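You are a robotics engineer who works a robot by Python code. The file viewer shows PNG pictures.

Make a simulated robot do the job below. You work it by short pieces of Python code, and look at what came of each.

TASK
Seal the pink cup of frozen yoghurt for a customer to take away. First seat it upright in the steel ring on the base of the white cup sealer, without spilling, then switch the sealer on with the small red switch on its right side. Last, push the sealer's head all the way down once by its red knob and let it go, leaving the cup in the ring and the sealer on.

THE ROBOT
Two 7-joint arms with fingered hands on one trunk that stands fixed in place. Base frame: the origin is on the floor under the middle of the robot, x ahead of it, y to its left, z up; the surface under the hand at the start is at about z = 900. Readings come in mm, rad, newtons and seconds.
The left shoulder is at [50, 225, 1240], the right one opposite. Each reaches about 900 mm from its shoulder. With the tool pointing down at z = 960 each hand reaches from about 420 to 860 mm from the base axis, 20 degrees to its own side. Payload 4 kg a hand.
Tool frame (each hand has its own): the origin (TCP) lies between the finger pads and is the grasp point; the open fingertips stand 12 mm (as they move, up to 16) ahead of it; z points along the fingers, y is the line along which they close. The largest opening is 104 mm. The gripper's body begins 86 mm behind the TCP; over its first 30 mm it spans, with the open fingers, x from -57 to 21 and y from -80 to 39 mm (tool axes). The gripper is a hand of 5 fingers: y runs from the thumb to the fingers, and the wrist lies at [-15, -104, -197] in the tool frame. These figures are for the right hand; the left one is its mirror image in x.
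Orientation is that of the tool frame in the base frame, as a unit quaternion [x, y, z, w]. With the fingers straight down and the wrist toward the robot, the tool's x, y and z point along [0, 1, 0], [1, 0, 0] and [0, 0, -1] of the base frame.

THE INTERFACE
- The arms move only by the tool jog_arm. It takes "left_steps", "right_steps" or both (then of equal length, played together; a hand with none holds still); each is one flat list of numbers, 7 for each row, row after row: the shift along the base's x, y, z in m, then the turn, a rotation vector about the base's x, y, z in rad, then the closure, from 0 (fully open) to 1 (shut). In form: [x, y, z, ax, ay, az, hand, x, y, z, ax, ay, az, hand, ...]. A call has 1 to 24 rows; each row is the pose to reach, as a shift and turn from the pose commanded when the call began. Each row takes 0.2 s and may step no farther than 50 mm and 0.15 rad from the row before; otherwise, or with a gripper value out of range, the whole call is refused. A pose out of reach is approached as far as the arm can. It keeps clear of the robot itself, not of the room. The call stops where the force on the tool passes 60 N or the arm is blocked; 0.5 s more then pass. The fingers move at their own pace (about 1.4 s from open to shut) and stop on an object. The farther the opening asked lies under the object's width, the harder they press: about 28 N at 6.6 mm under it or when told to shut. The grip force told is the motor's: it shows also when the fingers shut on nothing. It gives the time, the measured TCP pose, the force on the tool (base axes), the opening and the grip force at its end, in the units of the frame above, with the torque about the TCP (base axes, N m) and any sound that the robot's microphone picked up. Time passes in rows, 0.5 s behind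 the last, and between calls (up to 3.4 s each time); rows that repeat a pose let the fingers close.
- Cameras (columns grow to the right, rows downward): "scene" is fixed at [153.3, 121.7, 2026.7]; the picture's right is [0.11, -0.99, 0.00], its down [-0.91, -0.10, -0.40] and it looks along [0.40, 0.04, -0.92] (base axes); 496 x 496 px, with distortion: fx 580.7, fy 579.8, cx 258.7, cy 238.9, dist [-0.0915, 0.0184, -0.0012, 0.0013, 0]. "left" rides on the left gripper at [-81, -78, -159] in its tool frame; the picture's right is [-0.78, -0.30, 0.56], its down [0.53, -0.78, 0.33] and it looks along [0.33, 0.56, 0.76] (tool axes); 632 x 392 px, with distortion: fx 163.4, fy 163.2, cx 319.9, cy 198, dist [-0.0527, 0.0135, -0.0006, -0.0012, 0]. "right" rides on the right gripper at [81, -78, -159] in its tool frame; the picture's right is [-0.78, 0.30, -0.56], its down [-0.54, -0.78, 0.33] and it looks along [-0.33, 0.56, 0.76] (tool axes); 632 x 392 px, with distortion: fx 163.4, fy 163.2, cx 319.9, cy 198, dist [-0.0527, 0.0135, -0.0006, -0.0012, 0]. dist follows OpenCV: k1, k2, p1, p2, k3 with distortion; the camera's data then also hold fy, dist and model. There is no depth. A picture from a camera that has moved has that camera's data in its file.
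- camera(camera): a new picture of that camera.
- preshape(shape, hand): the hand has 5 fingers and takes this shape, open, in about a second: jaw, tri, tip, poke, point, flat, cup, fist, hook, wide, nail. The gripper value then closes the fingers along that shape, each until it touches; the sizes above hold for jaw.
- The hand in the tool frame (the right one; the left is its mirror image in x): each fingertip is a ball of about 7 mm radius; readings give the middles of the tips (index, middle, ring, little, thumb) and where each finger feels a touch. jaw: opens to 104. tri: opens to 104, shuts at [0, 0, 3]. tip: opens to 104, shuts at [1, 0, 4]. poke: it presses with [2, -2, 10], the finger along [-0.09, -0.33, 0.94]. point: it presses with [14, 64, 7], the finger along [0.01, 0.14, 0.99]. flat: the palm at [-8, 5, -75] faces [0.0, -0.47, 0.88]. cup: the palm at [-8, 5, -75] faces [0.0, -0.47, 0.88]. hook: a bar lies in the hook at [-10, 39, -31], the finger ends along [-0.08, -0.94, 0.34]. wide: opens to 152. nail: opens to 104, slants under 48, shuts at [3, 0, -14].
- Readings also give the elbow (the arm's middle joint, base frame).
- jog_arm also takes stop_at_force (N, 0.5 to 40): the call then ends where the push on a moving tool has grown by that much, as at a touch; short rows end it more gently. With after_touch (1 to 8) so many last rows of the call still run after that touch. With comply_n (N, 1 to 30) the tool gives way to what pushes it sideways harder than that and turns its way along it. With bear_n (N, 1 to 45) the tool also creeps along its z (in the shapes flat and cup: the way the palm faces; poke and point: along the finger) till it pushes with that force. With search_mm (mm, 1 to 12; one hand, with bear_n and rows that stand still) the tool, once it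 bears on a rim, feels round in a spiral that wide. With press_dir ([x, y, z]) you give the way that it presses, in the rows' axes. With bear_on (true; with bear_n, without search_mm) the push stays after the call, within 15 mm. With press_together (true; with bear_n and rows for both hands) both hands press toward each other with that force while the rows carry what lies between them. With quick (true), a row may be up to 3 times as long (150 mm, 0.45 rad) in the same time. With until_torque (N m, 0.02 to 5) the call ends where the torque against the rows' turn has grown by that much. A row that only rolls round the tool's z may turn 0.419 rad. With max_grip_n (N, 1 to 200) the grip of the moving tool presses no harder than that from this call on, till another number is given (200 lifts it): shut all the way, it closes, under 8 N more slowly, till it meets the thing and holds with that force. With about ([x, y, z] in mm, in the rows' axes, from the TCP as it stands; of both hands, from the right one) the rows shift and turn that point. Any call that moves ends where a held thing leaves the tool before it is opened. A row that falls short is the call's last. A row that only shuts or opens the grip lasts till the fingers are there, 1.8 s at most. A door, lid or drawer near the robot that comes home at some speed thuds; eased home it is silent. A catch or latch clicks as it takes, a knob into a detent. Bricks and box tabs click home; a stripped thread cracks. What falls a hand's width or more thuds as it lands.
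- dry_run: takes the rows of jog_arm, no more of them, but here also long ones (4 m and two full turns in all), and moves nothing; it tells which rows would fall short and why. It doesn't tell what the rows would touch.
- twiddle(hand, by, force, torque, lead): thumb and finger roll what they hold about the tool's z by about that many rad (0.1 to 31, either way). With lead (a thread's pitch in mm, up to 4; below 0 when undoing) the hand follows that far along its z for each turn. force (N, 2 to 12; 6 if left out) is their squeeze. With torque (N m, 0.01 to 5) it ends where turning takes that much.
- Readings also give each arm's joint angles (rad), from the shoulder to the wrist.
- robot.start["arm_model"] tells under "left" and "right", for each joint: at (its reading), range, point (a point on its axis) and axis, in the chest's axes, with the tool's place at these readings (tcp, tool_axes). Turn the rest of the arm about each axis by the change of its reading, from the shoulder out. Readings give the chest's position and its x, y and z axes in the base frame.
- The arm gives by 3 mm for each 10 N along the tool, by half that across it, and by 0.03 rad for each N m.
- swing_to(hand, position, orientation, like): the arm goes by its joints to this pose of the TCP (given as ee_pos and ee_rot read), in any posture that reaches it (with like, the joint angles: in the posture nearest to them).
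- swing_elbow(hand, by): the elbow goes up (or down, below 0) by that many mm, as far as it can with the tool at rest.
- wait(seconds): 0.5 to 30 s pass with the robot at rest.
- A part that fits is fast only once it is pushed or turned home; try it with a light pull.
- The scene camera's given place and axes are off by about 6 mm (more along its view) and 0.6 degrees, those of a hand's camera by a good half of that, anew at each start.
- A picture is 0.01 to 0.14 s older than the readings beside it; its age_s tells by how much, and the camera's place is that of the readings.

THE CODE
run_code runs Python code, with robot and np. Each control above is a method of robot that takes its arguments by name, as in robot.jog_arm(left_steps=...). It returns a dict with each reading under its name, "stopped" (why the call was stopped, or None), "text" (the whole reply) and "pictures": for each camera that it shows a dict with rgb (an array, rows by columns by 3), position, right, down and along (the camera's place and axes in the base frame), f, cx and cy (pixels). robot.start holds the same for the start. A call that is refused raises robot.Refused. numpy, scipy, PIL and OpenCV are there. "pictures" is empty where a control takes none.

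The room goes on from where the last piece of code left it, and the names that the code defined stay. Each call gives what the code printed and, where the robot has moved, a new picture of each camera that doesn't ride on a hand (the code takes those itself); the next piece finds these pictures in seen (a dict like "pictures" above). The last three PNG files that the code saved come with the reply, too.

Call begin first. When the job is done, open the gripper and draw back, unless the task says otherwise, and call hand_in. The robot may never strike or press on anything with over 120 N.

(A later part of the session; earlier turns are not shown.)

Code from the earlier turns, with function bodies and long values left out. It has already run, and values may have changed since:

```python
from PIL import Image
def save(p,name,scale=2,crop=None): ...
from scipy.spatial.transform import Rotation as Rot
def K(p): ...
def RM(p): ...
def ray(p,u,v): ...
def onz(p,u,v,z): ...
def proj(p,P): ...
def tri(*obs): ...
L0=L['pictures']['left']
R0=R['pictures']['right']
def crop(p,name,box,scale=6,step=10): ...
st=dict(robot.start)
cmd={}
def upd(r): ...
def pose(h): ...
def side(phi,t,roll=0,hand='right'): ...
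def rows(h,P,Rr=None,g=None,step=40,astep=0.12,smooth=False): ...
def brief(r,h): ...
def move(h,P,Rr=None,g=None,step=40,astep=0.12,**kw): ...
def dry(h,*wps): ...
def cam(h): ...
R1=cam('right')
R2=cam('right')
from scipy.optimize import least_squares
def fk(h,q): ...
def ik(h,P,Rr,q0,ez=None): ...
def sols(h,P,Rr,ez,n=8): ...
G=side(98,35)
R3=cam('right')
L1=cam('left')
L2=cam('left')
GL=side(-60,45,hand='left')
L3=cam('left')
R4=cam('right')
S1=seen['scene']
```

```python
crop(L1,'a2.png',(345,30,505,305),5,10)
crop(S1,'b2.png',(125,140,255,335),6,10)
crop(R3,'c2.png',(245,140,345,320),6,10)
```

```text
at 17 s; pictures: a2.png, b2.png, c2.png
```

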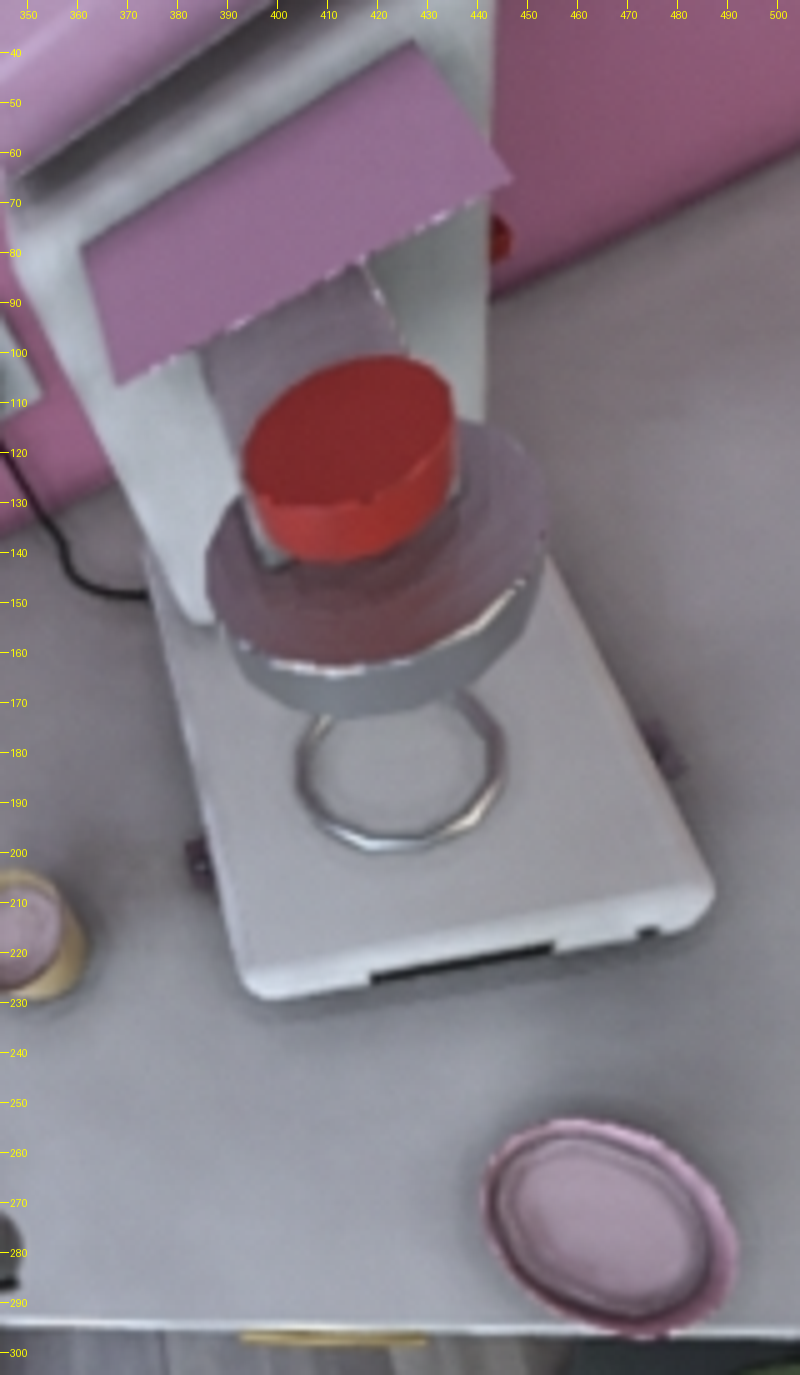

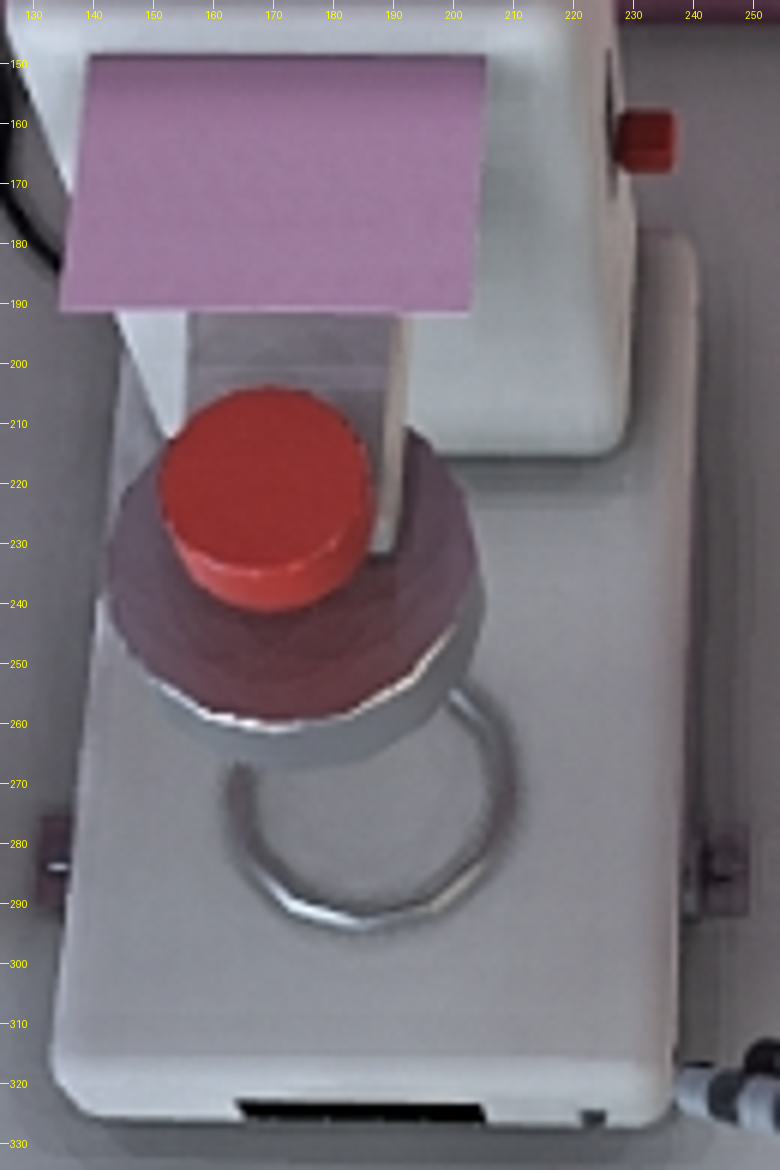

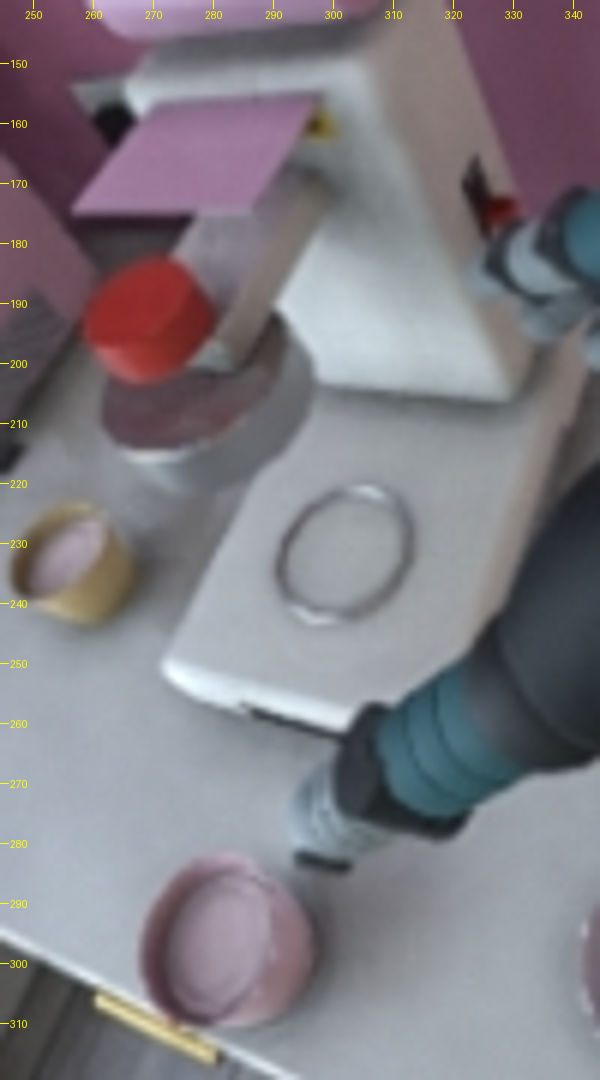

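```python
V={'S':(S1,'s'),'L0':(L0,'l'),'L1':(L1,'l'),'L2':(L2,'l'),'L3':(L3,'l'),'R0':(R0,'r'),'R1':(R1,'r'),'R2':(R2,'r'),'R3':(R3,'r'),'R4':(R4,'r')}
CI=[];PT=[]
def cv(b,sc,pts): return np.array(pts,float).reshape(-1,2)/sc+np.array(b)-0.5
def addc(v,n,b,sc,pts): CI.append((v,n,cv(b,sc,pts)))
def addp(v,b,sc,**kw):
    for n,p in kw.items(): PT.append((v,n,cv(b,sc,p)[0]))
b=(360,60)
addc('L2','ring',b,5,[(195,410),(215,352),(270,308),(340,293),(410,303),(452,350),(455,400),(420,443),(360,477),(285,491),(215,468)])
addc('L2','cup',b,5,[(442,950),(470,875),(530,840),(610,830),(700,850),(790,905),(840,975),(851,1030),(820,1095),(760,1130),(690,1138),(600,1122),(510,1075),(460,1010)])
addp('L2',b,5,led=(672,578),dTL=(283,663),dTR=(544,595),scr=(75,568))
b=(335,60)
addc('L3','ring',b,5,[(210,830),(228,782),(280,768),(335,787),(380,835),(400,890),(385,940),(340,951),(285,937),(235,893)])
addp('L3',b,5,led=(487,1136),dTL=(228,1088),dTR=(425,1116),fBL=(497,62),fFR=(1033,253),lBL=(451,168),lBR=(727,237))
addc('L3','knob',b,5,[(718,308),(750,300),(830,315),(920,360),(983,422),(940,430),(870,413),(790,375),(735,335)])
addc('L3','headT',b,5,[(480,470),(520,530),(600,605),(700,660),(770,677),(820,675),(855,645),(840,595)])
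addc('L3','headB',b,5,[(405,560),(440,635),(500,695),(570,735),(650,758),(700,755)])
b=(245,30)
addc('R4','ring',b,5,[(296,780),(310,742),(350,715),(400,705),(305,805),(340,822),(380,815)])
addp('R4',b,5,led=(457,959),dTL=(250,917),dTR=(384,934),fFL=(73,235),fBR=(380,93),lBL=(205,234),lBR=(397,178),sw=(572,346))
addc('R4','cup',b,5,[(142,1170),(160,1115),(205,1075),(250,1062),(300,1080),(150,1215),(190,1255)])
addc('R4','headB',b,5,[(140,562),(190,581),(250,570),(310,535),(360,490)])
addc('R4','headT',b,5,[(105,490),(160,498),(230,478),(300,432),(335,385)])
b=(345,30)
addc('L1','ring',b,5,[(302,770),(320,722),(325,820),(380,843),(440,832),(485,798),(499,750),(475,705)])
addc('L1','cup',b,5,[(480,1195),(505,1140),(570,1118),(650,1135),(715,1185),(738,1250),(715,1312),(650,1337),(570,1318),(505,1265)])
addp('L1',b,5,led=(648,932),dTL=(370,974),dTR=(555,942),fBL=(80,247),fBR=(414,39),fFR=(514,180),fFL=(116,386),scr=(200,866))
addc('L1','knob',b,5,[(243,460),(270,405),(320,370),(380,355),(435,370),(455,410),(430,460),(370,495),(300,505),(255,490)])
addc('L1','headT',b,5,[(206,570),(235,635),(300,668),(380,667),(460,635),(520,585),(548,520)])
b=(125,140)
addc('S','ring',b,6,[(238,800),(255,865),(300,908),(365,922),(430,905),(485,860),(507,790),(490,730),(460,695)])
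addp('S',b,6,led=(594,1117),dTL=(234,1098),dTR=(485,1102),fBL=(90,55),fBR=(487,56),fFR=(470,313),fFL=(59,311),scr=(60,866),sw=(668,141))
addc('S','knob',b,6,[(160,485),(190,415),(270,385),(345,415),(372,480),(340,545),(265,572),(190,548)])
addc('S','cup',(110,70),4,[(227,1255),(255,1195),(318,1169),(380,1195),(405,1255),(380,1320),(315,1346),(252,1320)])
b=(245,140)
addc('R3','ring',b,6,[(281,565),(305,512),(360,490),(402,510),(409,555),(375,600),(320,619),(288,600)])
addp('R3',b,6,fFL=(72,213),fFR=(250,212),fBR=(320,96),fBL=(153,103))
addc('R3','cup',b,6,[(140,960),(165,895),(220,855),(262,875),(275,940),(245,1000),(190,1028),(150,1005)])
addc('R2','ring',(295,185),12,[(238,430),(270,335),(350,262),(430,235),(515,255),(548,340),(510,430),(420,510),(340,530),(265,505)])
addc('R2','cup',(285,265),12,[(178,480),(205,340),(280,235),(390,190),(480,235),(530,340),(535,470),(490,590),(400,675),(310,690),(215,625)])
addp('R2',(220,80),5,fFL=(180,335),sw=(622,281),lBR=(430,205),lBL=(293,285))
addc('R1','cup',(285,285),12,[(155,450),(185,305),(260,215),(350,180),(440,225),(485,330),(492,460),(450,580),(380,655),(300,675),(195,600)])
b=(110,55)
addc('R0','ring',b,6,[(484,710),(510,660),(655,700),(640,750),(570,776),(510,755)])
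addp('R0',b,6,fFL=(588,303),fFR=(758,497),fBR=(893,443),fBL=(742,268),sw=(944,604))
addc('R0','cup',b,6,[(48,955),(90,900),(180,873),(260,900),(287,950),(250,1005),(170,1035),(85,1015)])
addp('L0',(320,80),6,fBL=(213,407),fBR=(437,310),fFR=(479,447),fFL=(230,536),sw=(543,357))
def adj(p,e):
    q=dict(p);M=RM(p);q['position']=np.array(p['position'])+M.T@e[:3]
    M2=Rot.from_rotvec(e[3:6]).as_matrix()@M
    q['right'],q['down'],q['along']=M2;return q
C0={'ring':[534,317,962,43],'cup':[318,274,965,40],'knob':[531,315,1202,27],'headT':[531,315,1160,50],'headB':[531,315,1130,50]}
th=np.linspace(0,2*np.pi,181)
def circ(c): return np.c_[c[0]+c[3]*np.cos(th),c[1]+c[3]*np.sin(th),np.full(len(th),c[2])]
def cdist(uv,pts):
    out=[]
    for p in pts:
        i=np.argmin(((uv[:-1]+uv[1:])/2-p).__pow__(2).sum(1));t=uv[i+1]-uv[i];t/=np.linalg.norm(t);d=p-uv[i];out.append(t[0]*d[1]-t[1]*d[0])
    return out
def BA():
    global E,CC,PP
    cn=list(C0);pn=sorted({n for _,n,_ in PT})
    P0=[tri(*[(V[v][0],*uv) for v,m,uv in PT if m==n])[0] for n in pn]
    x0=np.r_[np.zeros(18),np.ravel([C0[n] for n in cn]),np.ravel(P0)]
    def un(x): return dict(zip('slr',x[:18].reshape(3,6))),dict(zip(cn,x[18:18+4*len(cn)].reshape(-1,4))),dict(zip(pn,x[18+4*len(cn):].reshape(-1,3)))
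    def f(x):
        E,CC,PP=un(x);A={v:adj(p,E[k]) for v,(p,k) in V.items()};r=[]
        for v,n,pts in CI: r+=[d/0.9 for d in cdist(proj(A[v],circ(CC[n])),pts)]
        for v,n,uv in PT: r+=list((proj(A[v],PP[n])[0]-uv)/0.6)
        r+=list(E['s']/[4,4,8,.007,.007,.007])+list(E['l']/[2.5,2.5,4,.005,.005,.005])+list(E['r']/[2.5,2.5,4,.005,.005,.005])
        return np.array(r)
    o=least_squares(f,x0,loss='soft_l1',x_scale='jac',max_nfev=25)
    E,CC,PP=un(o.x);print('rms',np.sqrt((o.fun**2).mean()))
    for d in(E,):
        for k,v in d.items(): print(k,v[:3].round(1),np.degrees(v[3:]).round(2))
    for d in(CC,PP):
        for k,v in d.items(): print(k,v.round(1))
BA()
```

```text
rms 0.5101120474014608
s [-0.9 -0.1  1. ] [ 0.03  0.32 -0.11]
l [-1.  -0.7 -1.1] [ 0.02 -0.03 -0.23]
r [-1.3  2.2  0.8] [ 0.31 -0.28 -0.05]
ring [533.4 314.2 962.5  44.5]
cup [318.2 275.8 960.4  39.8]
knob [ 532.8  313.7 1200.3   27.3]
headT [ 532.3  313.5 1150.1   50.2]
headB [ 531.9  314.3 1116.1   50.3]
dTL [430.3 343.8 945.4]
dTR [437.7 264.5 947.3]
fBL [ 645.7  379.4 1219.3]
fBR [ 655.8  271.5 1219.3]
fFL [ 567.4  372.4 1218.7]
fFR [ 577.3  263.5 1219.1]
lBL [ 647.9  374.1 1190.9]
lBR [ 657.3  275.7 1190.8]
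led [440.1 229.8 935.9]
scr [515.4 427.9 903.9]
sw [ 711.4  233.6 1092.1]
at 17 s; pictures: none, as the robot has not moved
```

```python
r=robot.preshape(shape='tri',hand='right');upd(r);print(st['right_fingertips'])
G=side(98,37)
zt=G.apply([0,0,1]);hz=np.array([zt[0],zt[1],0]);hz/=np.linalg.norm(hz)
PG=np.array([318.2,275.8,942.])-1.0*hz
r=move('right',PG-80*zt,G,step=30);print(st['right_joint angles'])
r=move('left',[370,470,1060],side(-70,45,hand='left'))
def A(p,h): return adj(p,E[h[0]])
def overlay(p,h,name,box,scale,circs=(),pts=(),step=10):
    from PIL import ImageDraw
    crop(p,name,box,scale,step);im=Image.open(name);d=ImageDraw.Draw(im);q=A(p,h)
    for c in circs:
        uv=(proj(q,circ(c))+0.5-np.array(box[:2]))*scale
        for x,y in uv[::3]: d.ellipse([x-1,y-1,x+1,y+1],fill=(0,255,0))
    for P in pts:
        x,y=(proj(q,P)[0]+0.5-np.array(box[:2]))*scale;d.ellipse([x-3,y-3,x+3,y+3],outline=(0,255,255))
    im.save(name)
def tips(h):
    p,rr=pose(h);return p+rr.apply(np.array(st[h+'_fingertips']))
R5=cam('right');L4=cam('left')
overlay(R5,'right','r.png',(220,110,420,330),4,[CC['cup'],[318.2,275.8,900,32],CC['ring']],tips('right'))
overlay(L4,'left','l.png',(300,130,632,392),3,[CC['cup'],[318.2,275.8,900,32],CC['ring']],tips('right'))
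```

```text
[[7.3, 58.5, 3.1], [-8.8, 59.6, 3.8], [-24.8, -6.6, -51.0], [-36.9, -8.4, -57.1], [0.2, -59.0, 2.0]]
right t 19.4 pos [328.7, 212.1, 988.9] rot [0.584, 0.677, 0.295, -0.337] F [0.2, -0.3, 1.1] T [0.02, -0.02, 0.01] w 102.3 gf 0.1 elbow [370.8, -273.1, 1112.5] stopped None
   | right joints allow a turn about the tool's z of: [1.571, -5.934]
[1.206, 0.195, -1.782, 2.164, 0.094, -1.11, 2.471]
left t 20.2 pos [369.5, 469.0, 1058.7] rot [0.53, 0.756, -0.218, 0.316] F [0.5, -0.7, 0.3] T [0.01, 0.0, 0.02] w 104.0 gf 0.1 elbow [-15.9, 456.6, 980.8] stopped None
   | left joints allow a turn about the tool's z of: [0.175, -6.283]
at 20 s; pictures: scene, r.png, l.png
```

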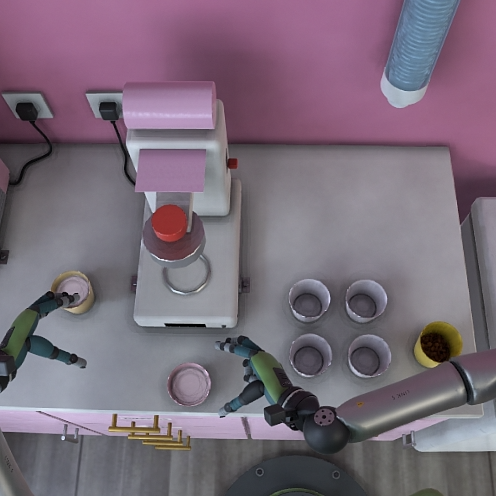

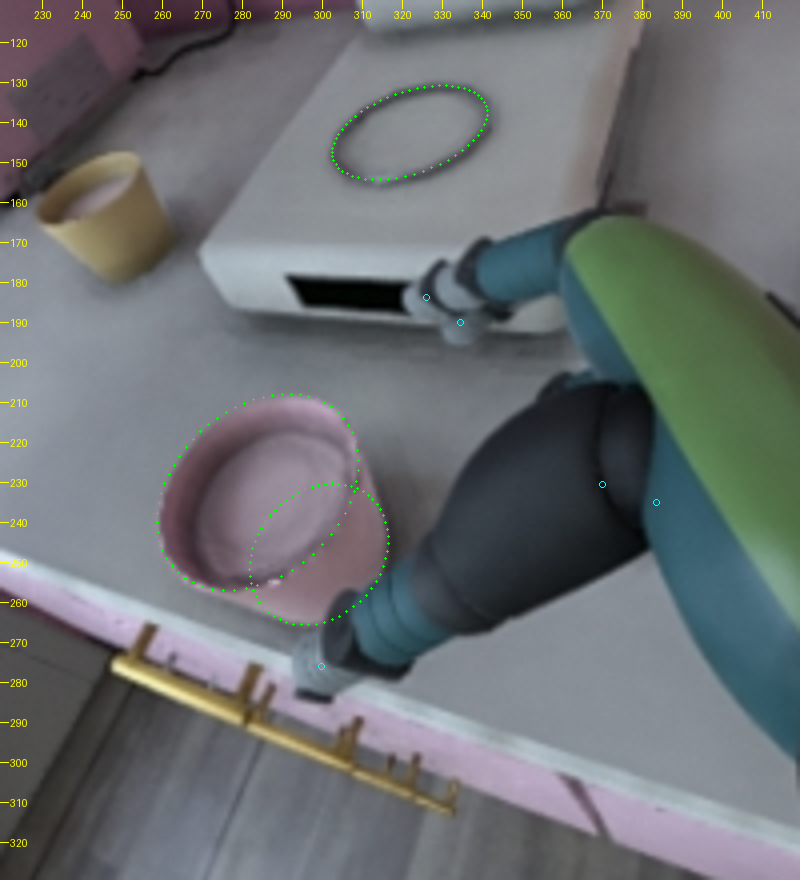

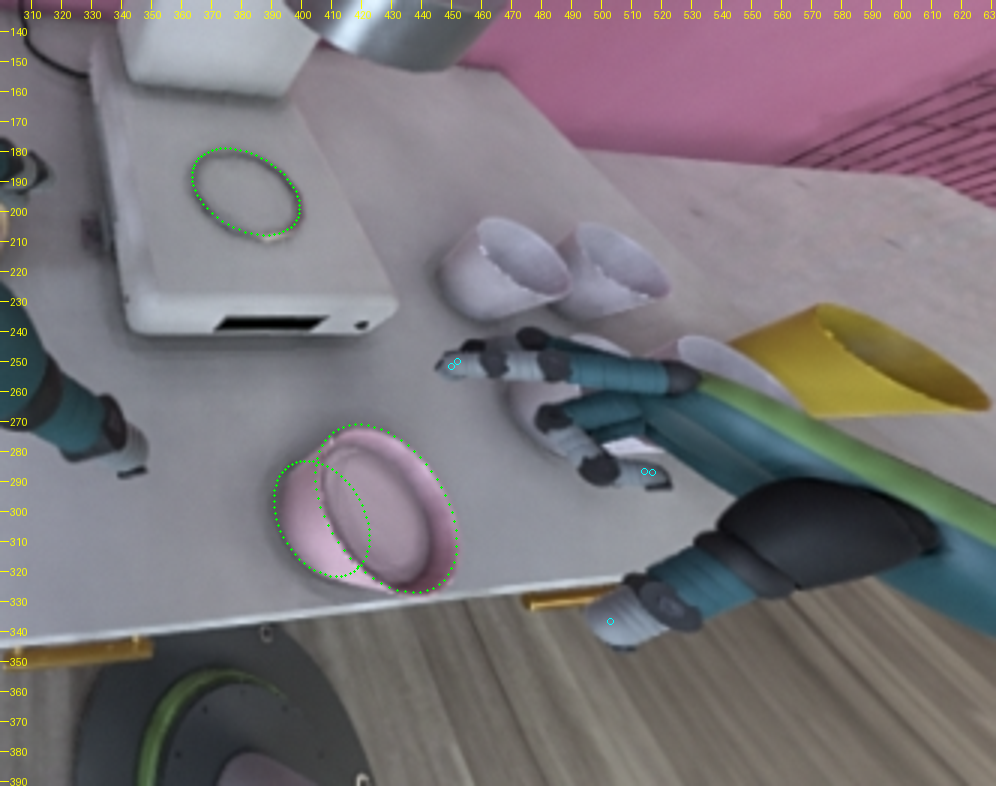

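```python
S2=seen['scene']
overlay(S2,'s','a.png',(160,320,330,440),7,[CC['cup']],tips('right'))
overlay(L4,'left','b.png',(435,225,565,355),8,[],tips('right'))
p,rr=pose('right')
for uv in [(499,286),(483,269)]:
    o,d=ray(A(L4,'l'),*uv);o=rr.inv().apply(o-p);d=rr.inv().apply(d)
    print(uv,d.round(2),[(o+d*(x-o[0])/d[0]).round() for x in(-24,-28)])
```

```text
(499, 286) [-0.95  0.02 -0.31] [array([-24.,  -4., -37.]), array([-28.,  -4., -39.])]
(483, 269) [-0.95  0.09 -0.29] [array([-24.,  23., -32.]), array([-28.,  24., -33.])]
at 20 s; pictures: a.png, b.png
```

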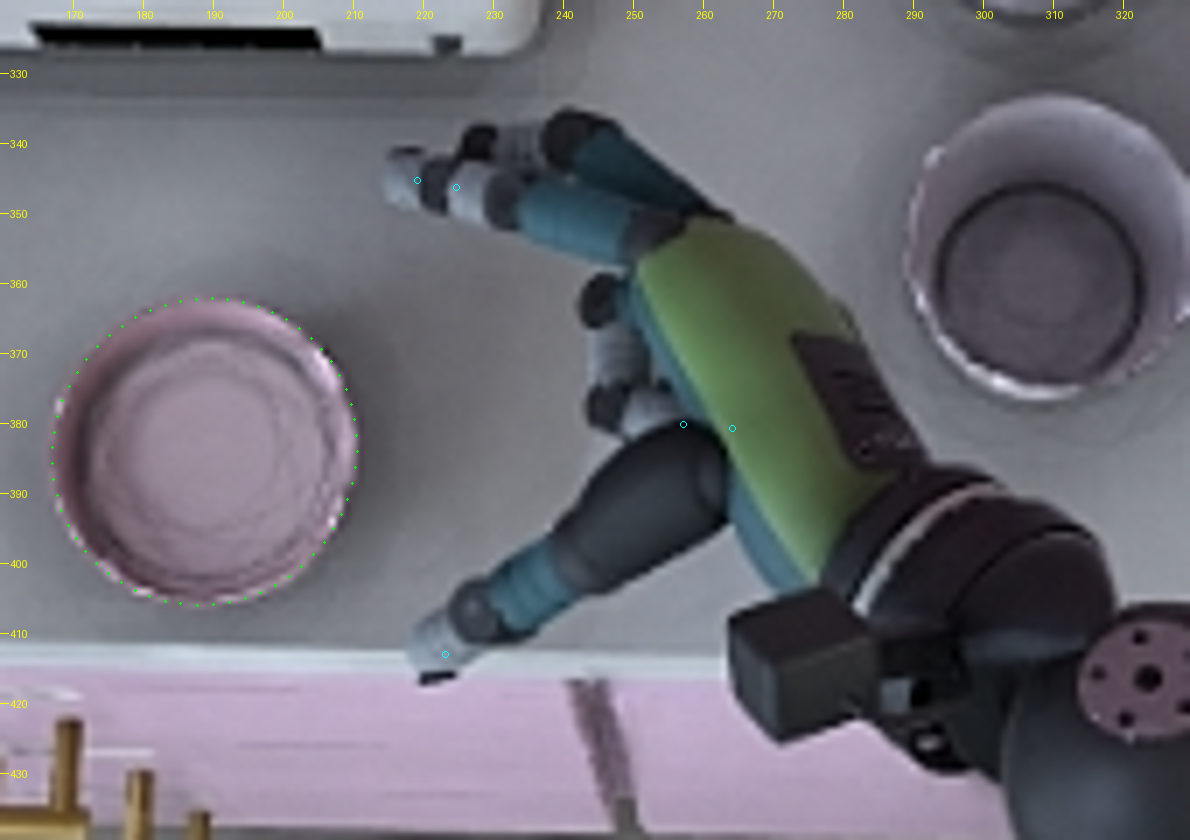

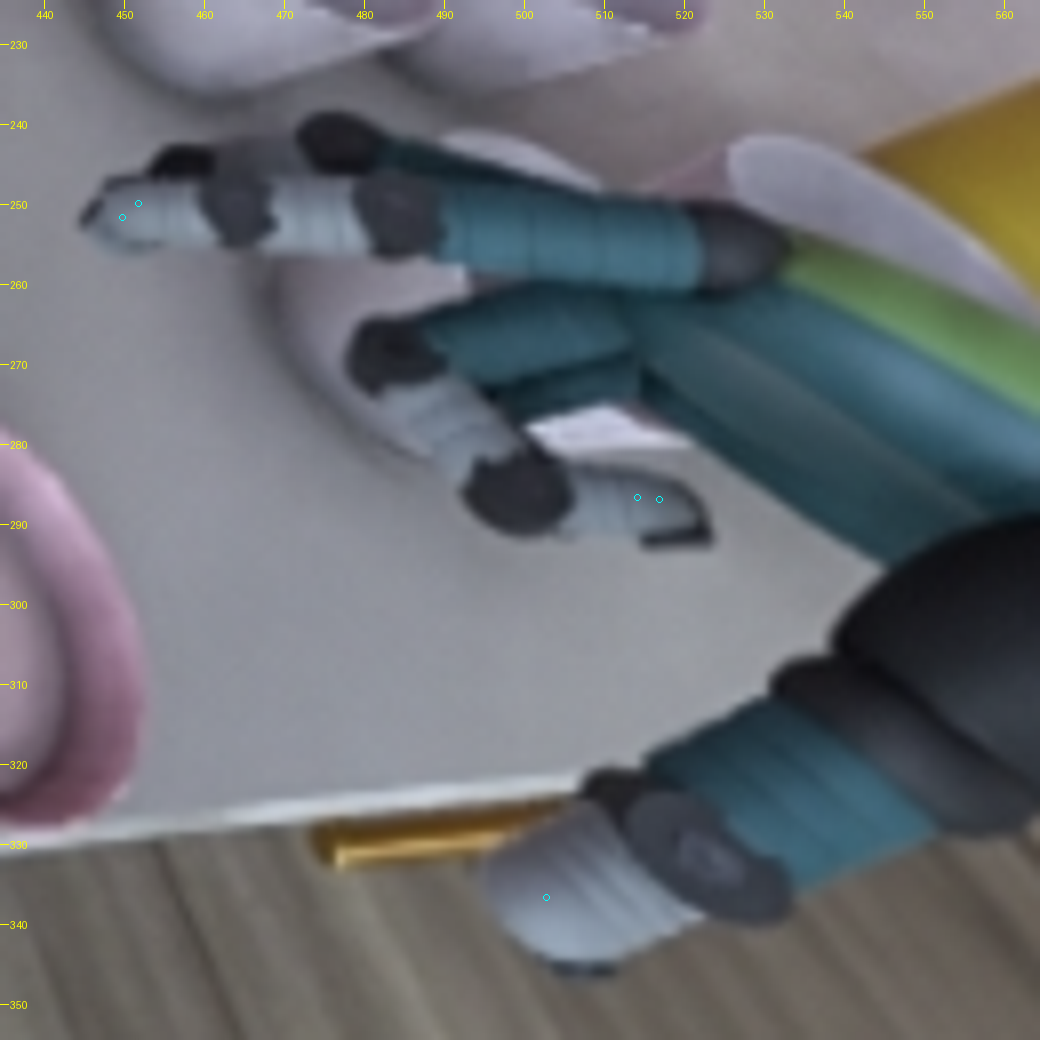

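```python
PG=np.array([318.2,275.8,943.])-3.0*hz
r=move('right',PG-20*zt,G,step=15,stop_at_force=4)
r=move('right',PG,G,step=6,stop_at_force=3)
print(PG,st['right_joint angles'])
R6=cam('right');L5=cam('left')
overlay(R6,'right','r.png',(220,110,420,330),4,[CC['cup'],[318.2,275.8,900,32]],tips('right'))
overlay(L5,'left','l.png',(360,220,540,360),6,[CC['cup'],[318.2,275.8,900,32]],tips('right'))
overlay(cam('scene'),'s','a.png',(140,320,310,440),6,[CC['cup']],tips('right'))
```

```text
right t 22.9 pos [317.9, 257.9, 952.4] rot [0.585, 0.677, 0.294, -0.337] F [-0.8, 0.5, 0.7] T [-0.04, 0.01, -0.02] w 102.3 gf 0.1 elbow [358.2, -231.0, 1077.0] stopped None
   | right joints allow a turn about the tool's z of: [1.571, -1.222]
right t 24.1 pos [320.2, 272.0, 943.2] rot [0.59, 0.672, 0.293, -0.339] F [0.9, -0.3, 0.3] T [-0.02, 0.01, -0.02] w 102.3 gf 0.0 elbow [356.0, -215.5, 1069.4] stopped None
   | right joints allow a turn about the tool's z of: [1.571, -1.222]
[318.6175193  272.82919579 943.        ] [1.073, 0.03, -1.798, 1.946, 0.012, -1.091, 2.461]
at 24 s; pictures: scene, r.png, l.png, a.png
```

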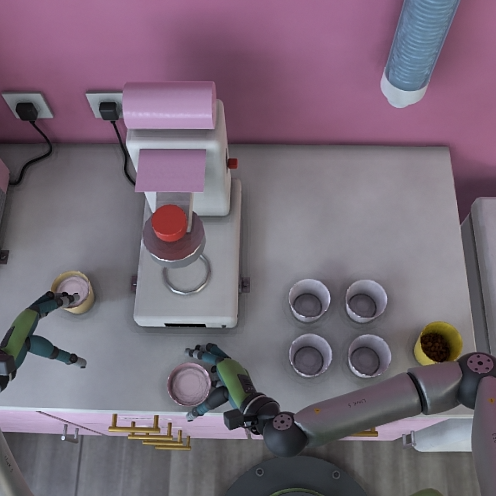

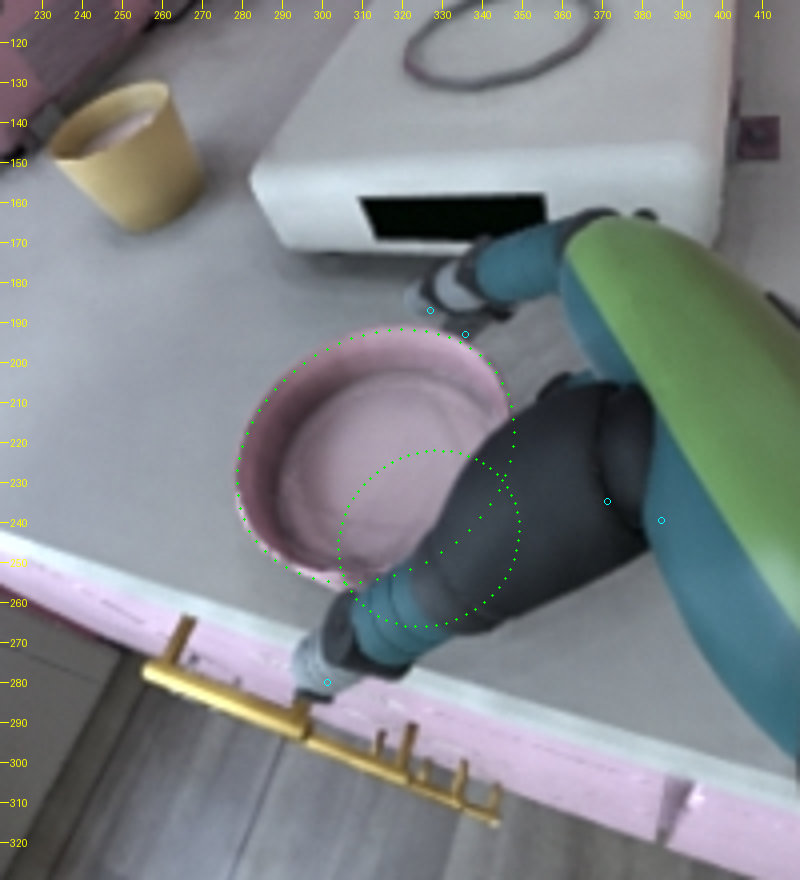

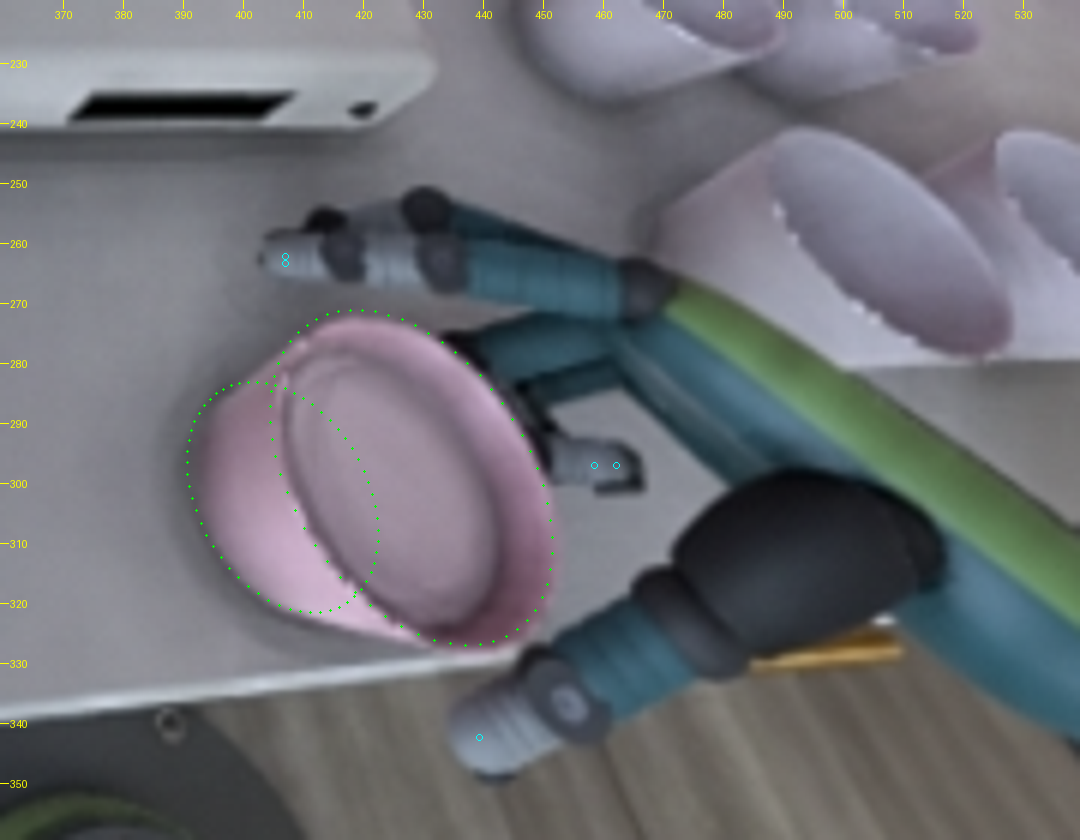

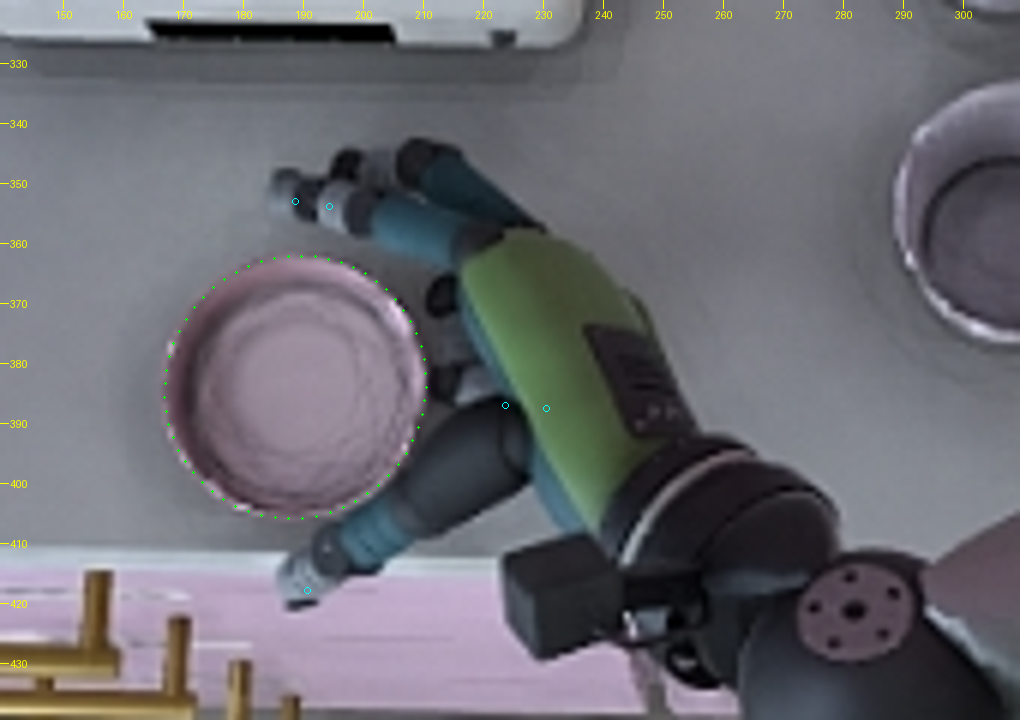

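```python
S3=seen['scene'];p,rr=pose('right')
for n,a,b_,c in [('tip',(190.3,416.5),(440,342),(300,276)),('ip',(194,410.5),(454,337),(306,268)),('mcp',(205.5,403),(473,323),(327,257)),('base',(224,391),(510,310),(378,225))]:
    X,e=tri((A(S3,'s'),*a),(A(L5,'l'),*b_),(A(R6,'r'),*c))
    d=X-np.array([318.2,275.8,960.4])
    print(n,X,e,rr.inv().apply(X-p).round(1),'radial',np.hypot(*d[:2]).round(1),'h',d[2].round(1))
print(tips('right').round(1))
```

```text
tip [262.  266.5 945.8] [0.6, 1.3, 0.9] [  3.1 -58.4   0.5] radial 57.0 h -14.6
ip [269.6 257.  964.4] [2.5, 2.1, 1.4] [ 11.8 -52.3 -19. ] radial 52.1 h 4.0
mcp [283.1 235.8 983.2] [2.6, 1.3, 3.0] [ 13.3 -41.8 -48.6] radial 53.2 h 22.8
base [ 301.2  202.6 1015.8] [4.4, 2.3, 2.9] [ 18.3 -28.5 -96.4] radial 75.1 h 55.4
[[377.3 286.5 946.8]
 [379.5 277.7 933.5]
 [320.5 211.9 955.5]
 [321.5 199.8 951. ]
 [260.2 265.2 942.3]]
at 24 s; pictures: none, as the robot has not moved
```

```python
r=move('right',[318.8,273.3,949],G,step=4,stop_at_force=3)
cmd['right'][2]=1.0
r=robot.jog_arm(right_steps=[0,0,0,0,0,0,1.0]*3,max_grip_n=4);upd(r);brief(r,'right');print(r['text'])
R7=cam('right');L6=cam('left')
overlay(R7,'right','r.png',(250,150,400,300),6,[CC['cup'],[318.2,275.8,900,32]],tips('right'))
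overlay(L6,'left','l.png',(360,220,540,360),6,[CC['cup'],[318.2,275.8,900,32]],tips('right'))
overlay(cam('scene'),'s','a.png',(140,320,310,440),6,[CC['cup']],tips('right'))
```

```text
right t 24.9 pos [318.9, 274.5, 950.2] rot [0.586, 0.678, 0.292, -0.334] F [-0.7, 0.0, -0.3] T [0.04, -0.02, 0.01] w 102.3 gf 0.1 elbow [357.0, -215.2, 1072.4] stopped None
   | right joints allow a turn about the tool's z of: [1.571, -1.222]
right t 27.0 pos [318.9, 274.3, 950.1] rot [0.586, 0.678, 0.292, -0.334] F [-0.6, -0.4, 0.0] T [-0.01, 0.01, 0.0] w 70.5 gf 3.7 elbow [357.0, -215.2, 1072.4] stopped None
   | right_touch: [[9.6, 35.9, 3.7], [-9.2, 34.9, 2.6], -, -, [1.2, -36.0, 3.0]]
   | right joints allow a turn about the tool's z of: [1.571, -1.222]
time: 27.0
left_ee_pos: [369.7, 469.2, 1058.9]
left_ee_rot: [0.529, 0.756, -0.219, 0.316]
left_force: [0.2, -0.3, -1.2]
left_mean force: [0.03, 0.13, -0.21]
left_torque: [-0.05, 0.01, -0.02]
left_grip_width: 104.0
left_grasp_force: 0.0
left_shape: jaw
left_fingertips: [[-5.9, 58.1, 3.0], [11.0, 60.0, 4.2], [28.1, 59.8, -0.3], [42.5, 56.4, -19.2], [0.1, -58.6, 2.3]]
left_joint angles: [-0.283, 0.672, 0.99, 2.035, -1.665, 1.499, -2.704]
left_elbow: [-15.9, 456.6, 980.8]
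right_ee_pos: [318.9, 274.3, 950.1]
right_ee_rot: [0.586, 0.678, 0.292, -0.334]
right_force: [-0.6, -0.4, 0.0]
right_mean force: [-0.1, -0.18, 0.11]
right_torque: [-0.01, 0.01, 0.0]
right_grip_width: 70.5
right_grasp_force: 3.7
right_shape: tri
right_fingertips: [[9.2, 41.4, 4.3], [-8.5, 41.2, 4.3], [-24.7, -7.2, -59.8], [-36.5, -7.4, -66.1], [0.4, -42.5, 2.5]]
right_touch: [[9.6, 35.9, 3.7], [-9.2, 34.9, 2.6], -, -, [1.2, -36.0, 3.0]]
right_joint angles: [1.082, 0.023, -1.792, 1.955, 0.028, -1.101, 2.445]
right_elbow: [357.0, -215.2, 1072.4]
right joints allow a turn about the tool's z of: [1.571, -1.222]
chest position: [-0.7, 0.1, 1239.9]
chest axes: [[1.0, 0.0, 0.0], [0.0, 1.0, 0.0], [0.0, 0.0, 1.0]]
at 27 s; pictures: scene, r.png, l.png, a.png
```

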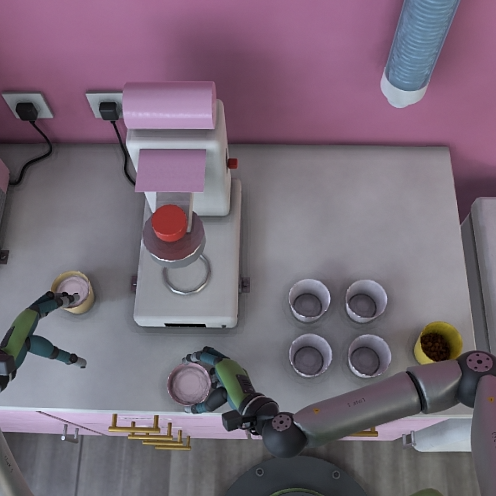

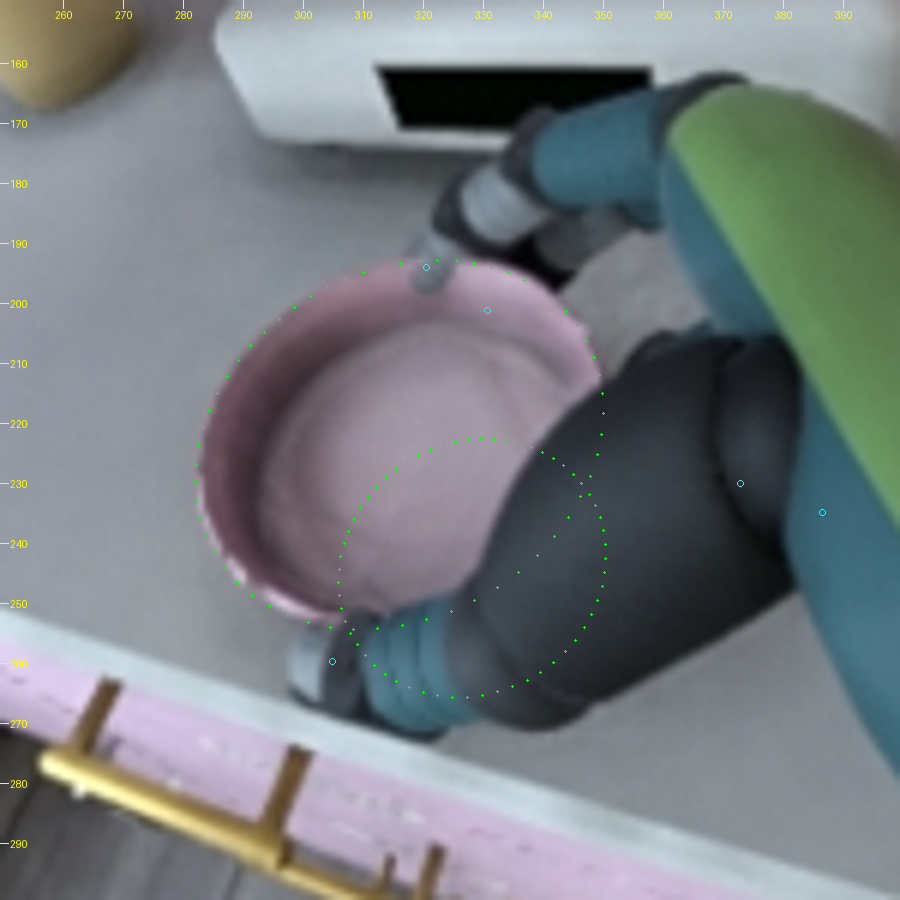

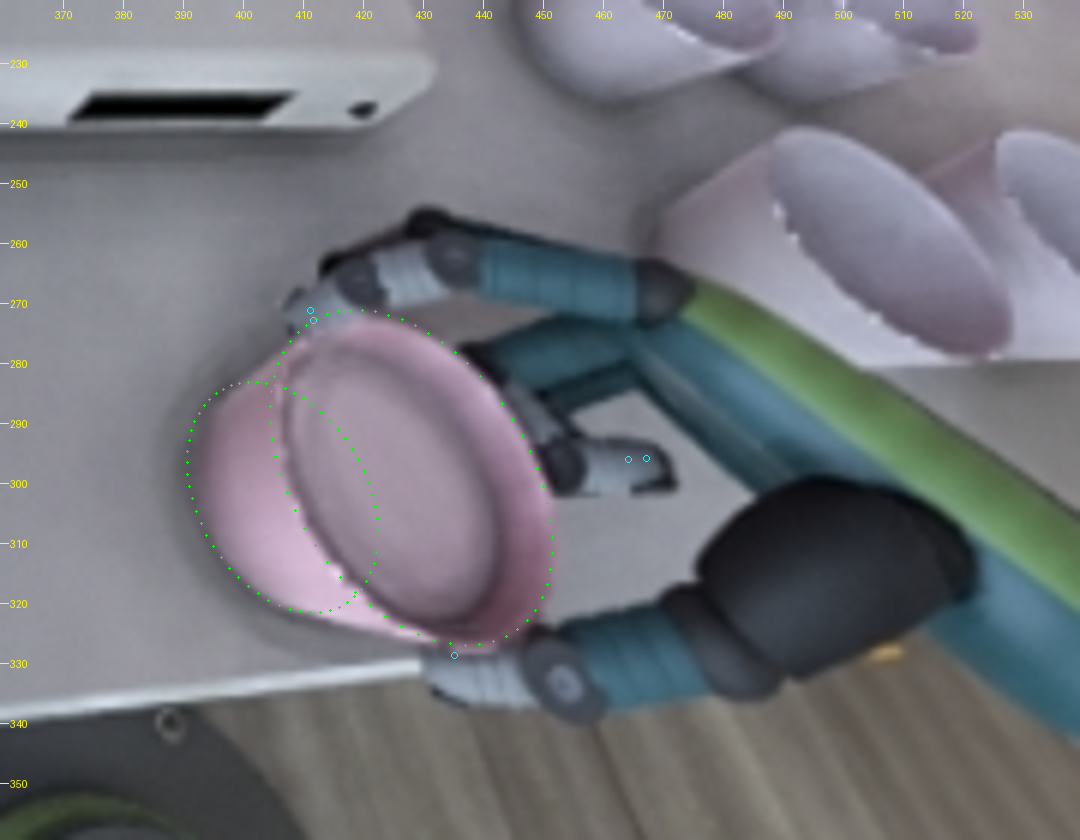

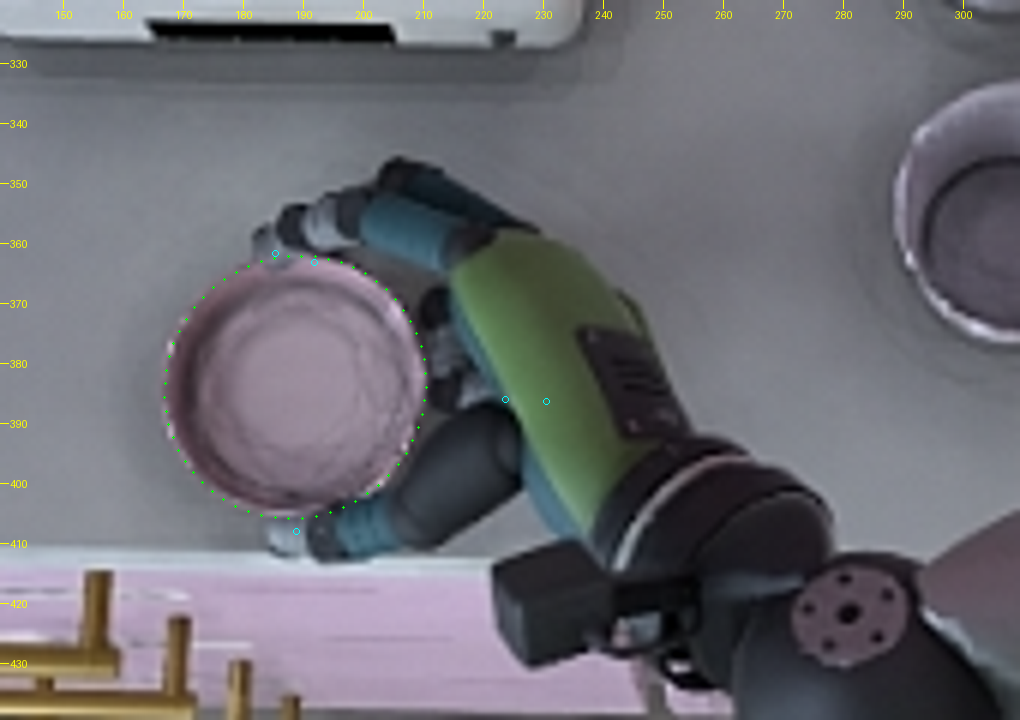

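```python
def jog(h,rw,**kw):
    r=robot.jog_arm(**{h+'_steps':[float(x) for row in rw for x in row]},**kw);upd(r);cmd[h][2]=rw[-1][6];brief(r,h)
    if h+'_mean force' in r: print('   mean',r[h+'_mean force'])
    return r
r=jog('right',[[0,0,0,0,0,0,0.15]]*2+[[0,0,-0.004,0,0,0,0.15]]*2)
r=jog('right',[[0,0,0,0,0,0,1.0]]*3,max_grip_n=7)
pg,rg=pose('right')
r=jog('right',[[0,0,z/1000,0,0,0,1.0] for z in(2,5,9,14,20,20,20)])
R8=cam('right');L7=cam('left')
def held(c):
    p,rr=pose('right');X=p+rr.apply(rg.inv().apply(np.array(c[:3])-pg));return [*X,c[3]]
CUPT=list(CC['cup']);CUPB=[318.2,275.8,900,32]
overlay(R8,'right','r.png',(250,150,400,300),6,[held(CUPT),held(CUPB)],tips('right'))
overlay(L7,'left','l.png',(360,220,540,360),6,[held(CUPT),held(CUPB)],tips('right'))
```

```text
right t 28.8 pos [317.5, 273.9, 945.0] rot [0.586, 0.678, 0.292, -0.334] F [0.2, 0.0, 0.2] T [-0.02, 0.01, -0.02] w 88.6 gf 0.1 elbow [356.0, -214.6, 1067.6] stopped None
   | right joints allow a turn about the tool's z of: [1.571, -1.222]
right t 30.5 pos [317.7, 273.9, 944.7] rot [0.586, 0.678, 0.292, -0.334] F [-0.6, 0.2, 0.7] T [-0.01, -0.03, 0.02] w 66.1 gf 7.2 elbow [356.7, -213.7, 1070.0] stopped None
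   | right_touch: [[9.3, 34.8, 3.2], [-9.6, 32.8, 2.8], -, -, [1.0, -37.2, 2.6]]
   | right joints allow a turn about the tool's z of: [1.571, -1.222]
   mean [-0.01, -0.21, -0.05]
right t 32.1 pos [318.2, 273.5, 963.8] rot [0.586, 0.678, 0.292, -0.334] F [-0.6, -0.6, -2.0] T [-0.02, 0.0, -0.02] w 65.6 gf 6.9 elbow [362.3, -214.4, 1083.6] stopped None
   | right_touch: [[8.6, 34.2, 3.4], [-9.4, 33.2, 2.9], -, -, [0.8, -37.1, 3.2]]
   | right joints allow a turn about the tool's z of: [1.571, -1.222]
   mean [0.1, -0.32, -1.41]
at 32 s; pictures: scene, r.png, l.png
```

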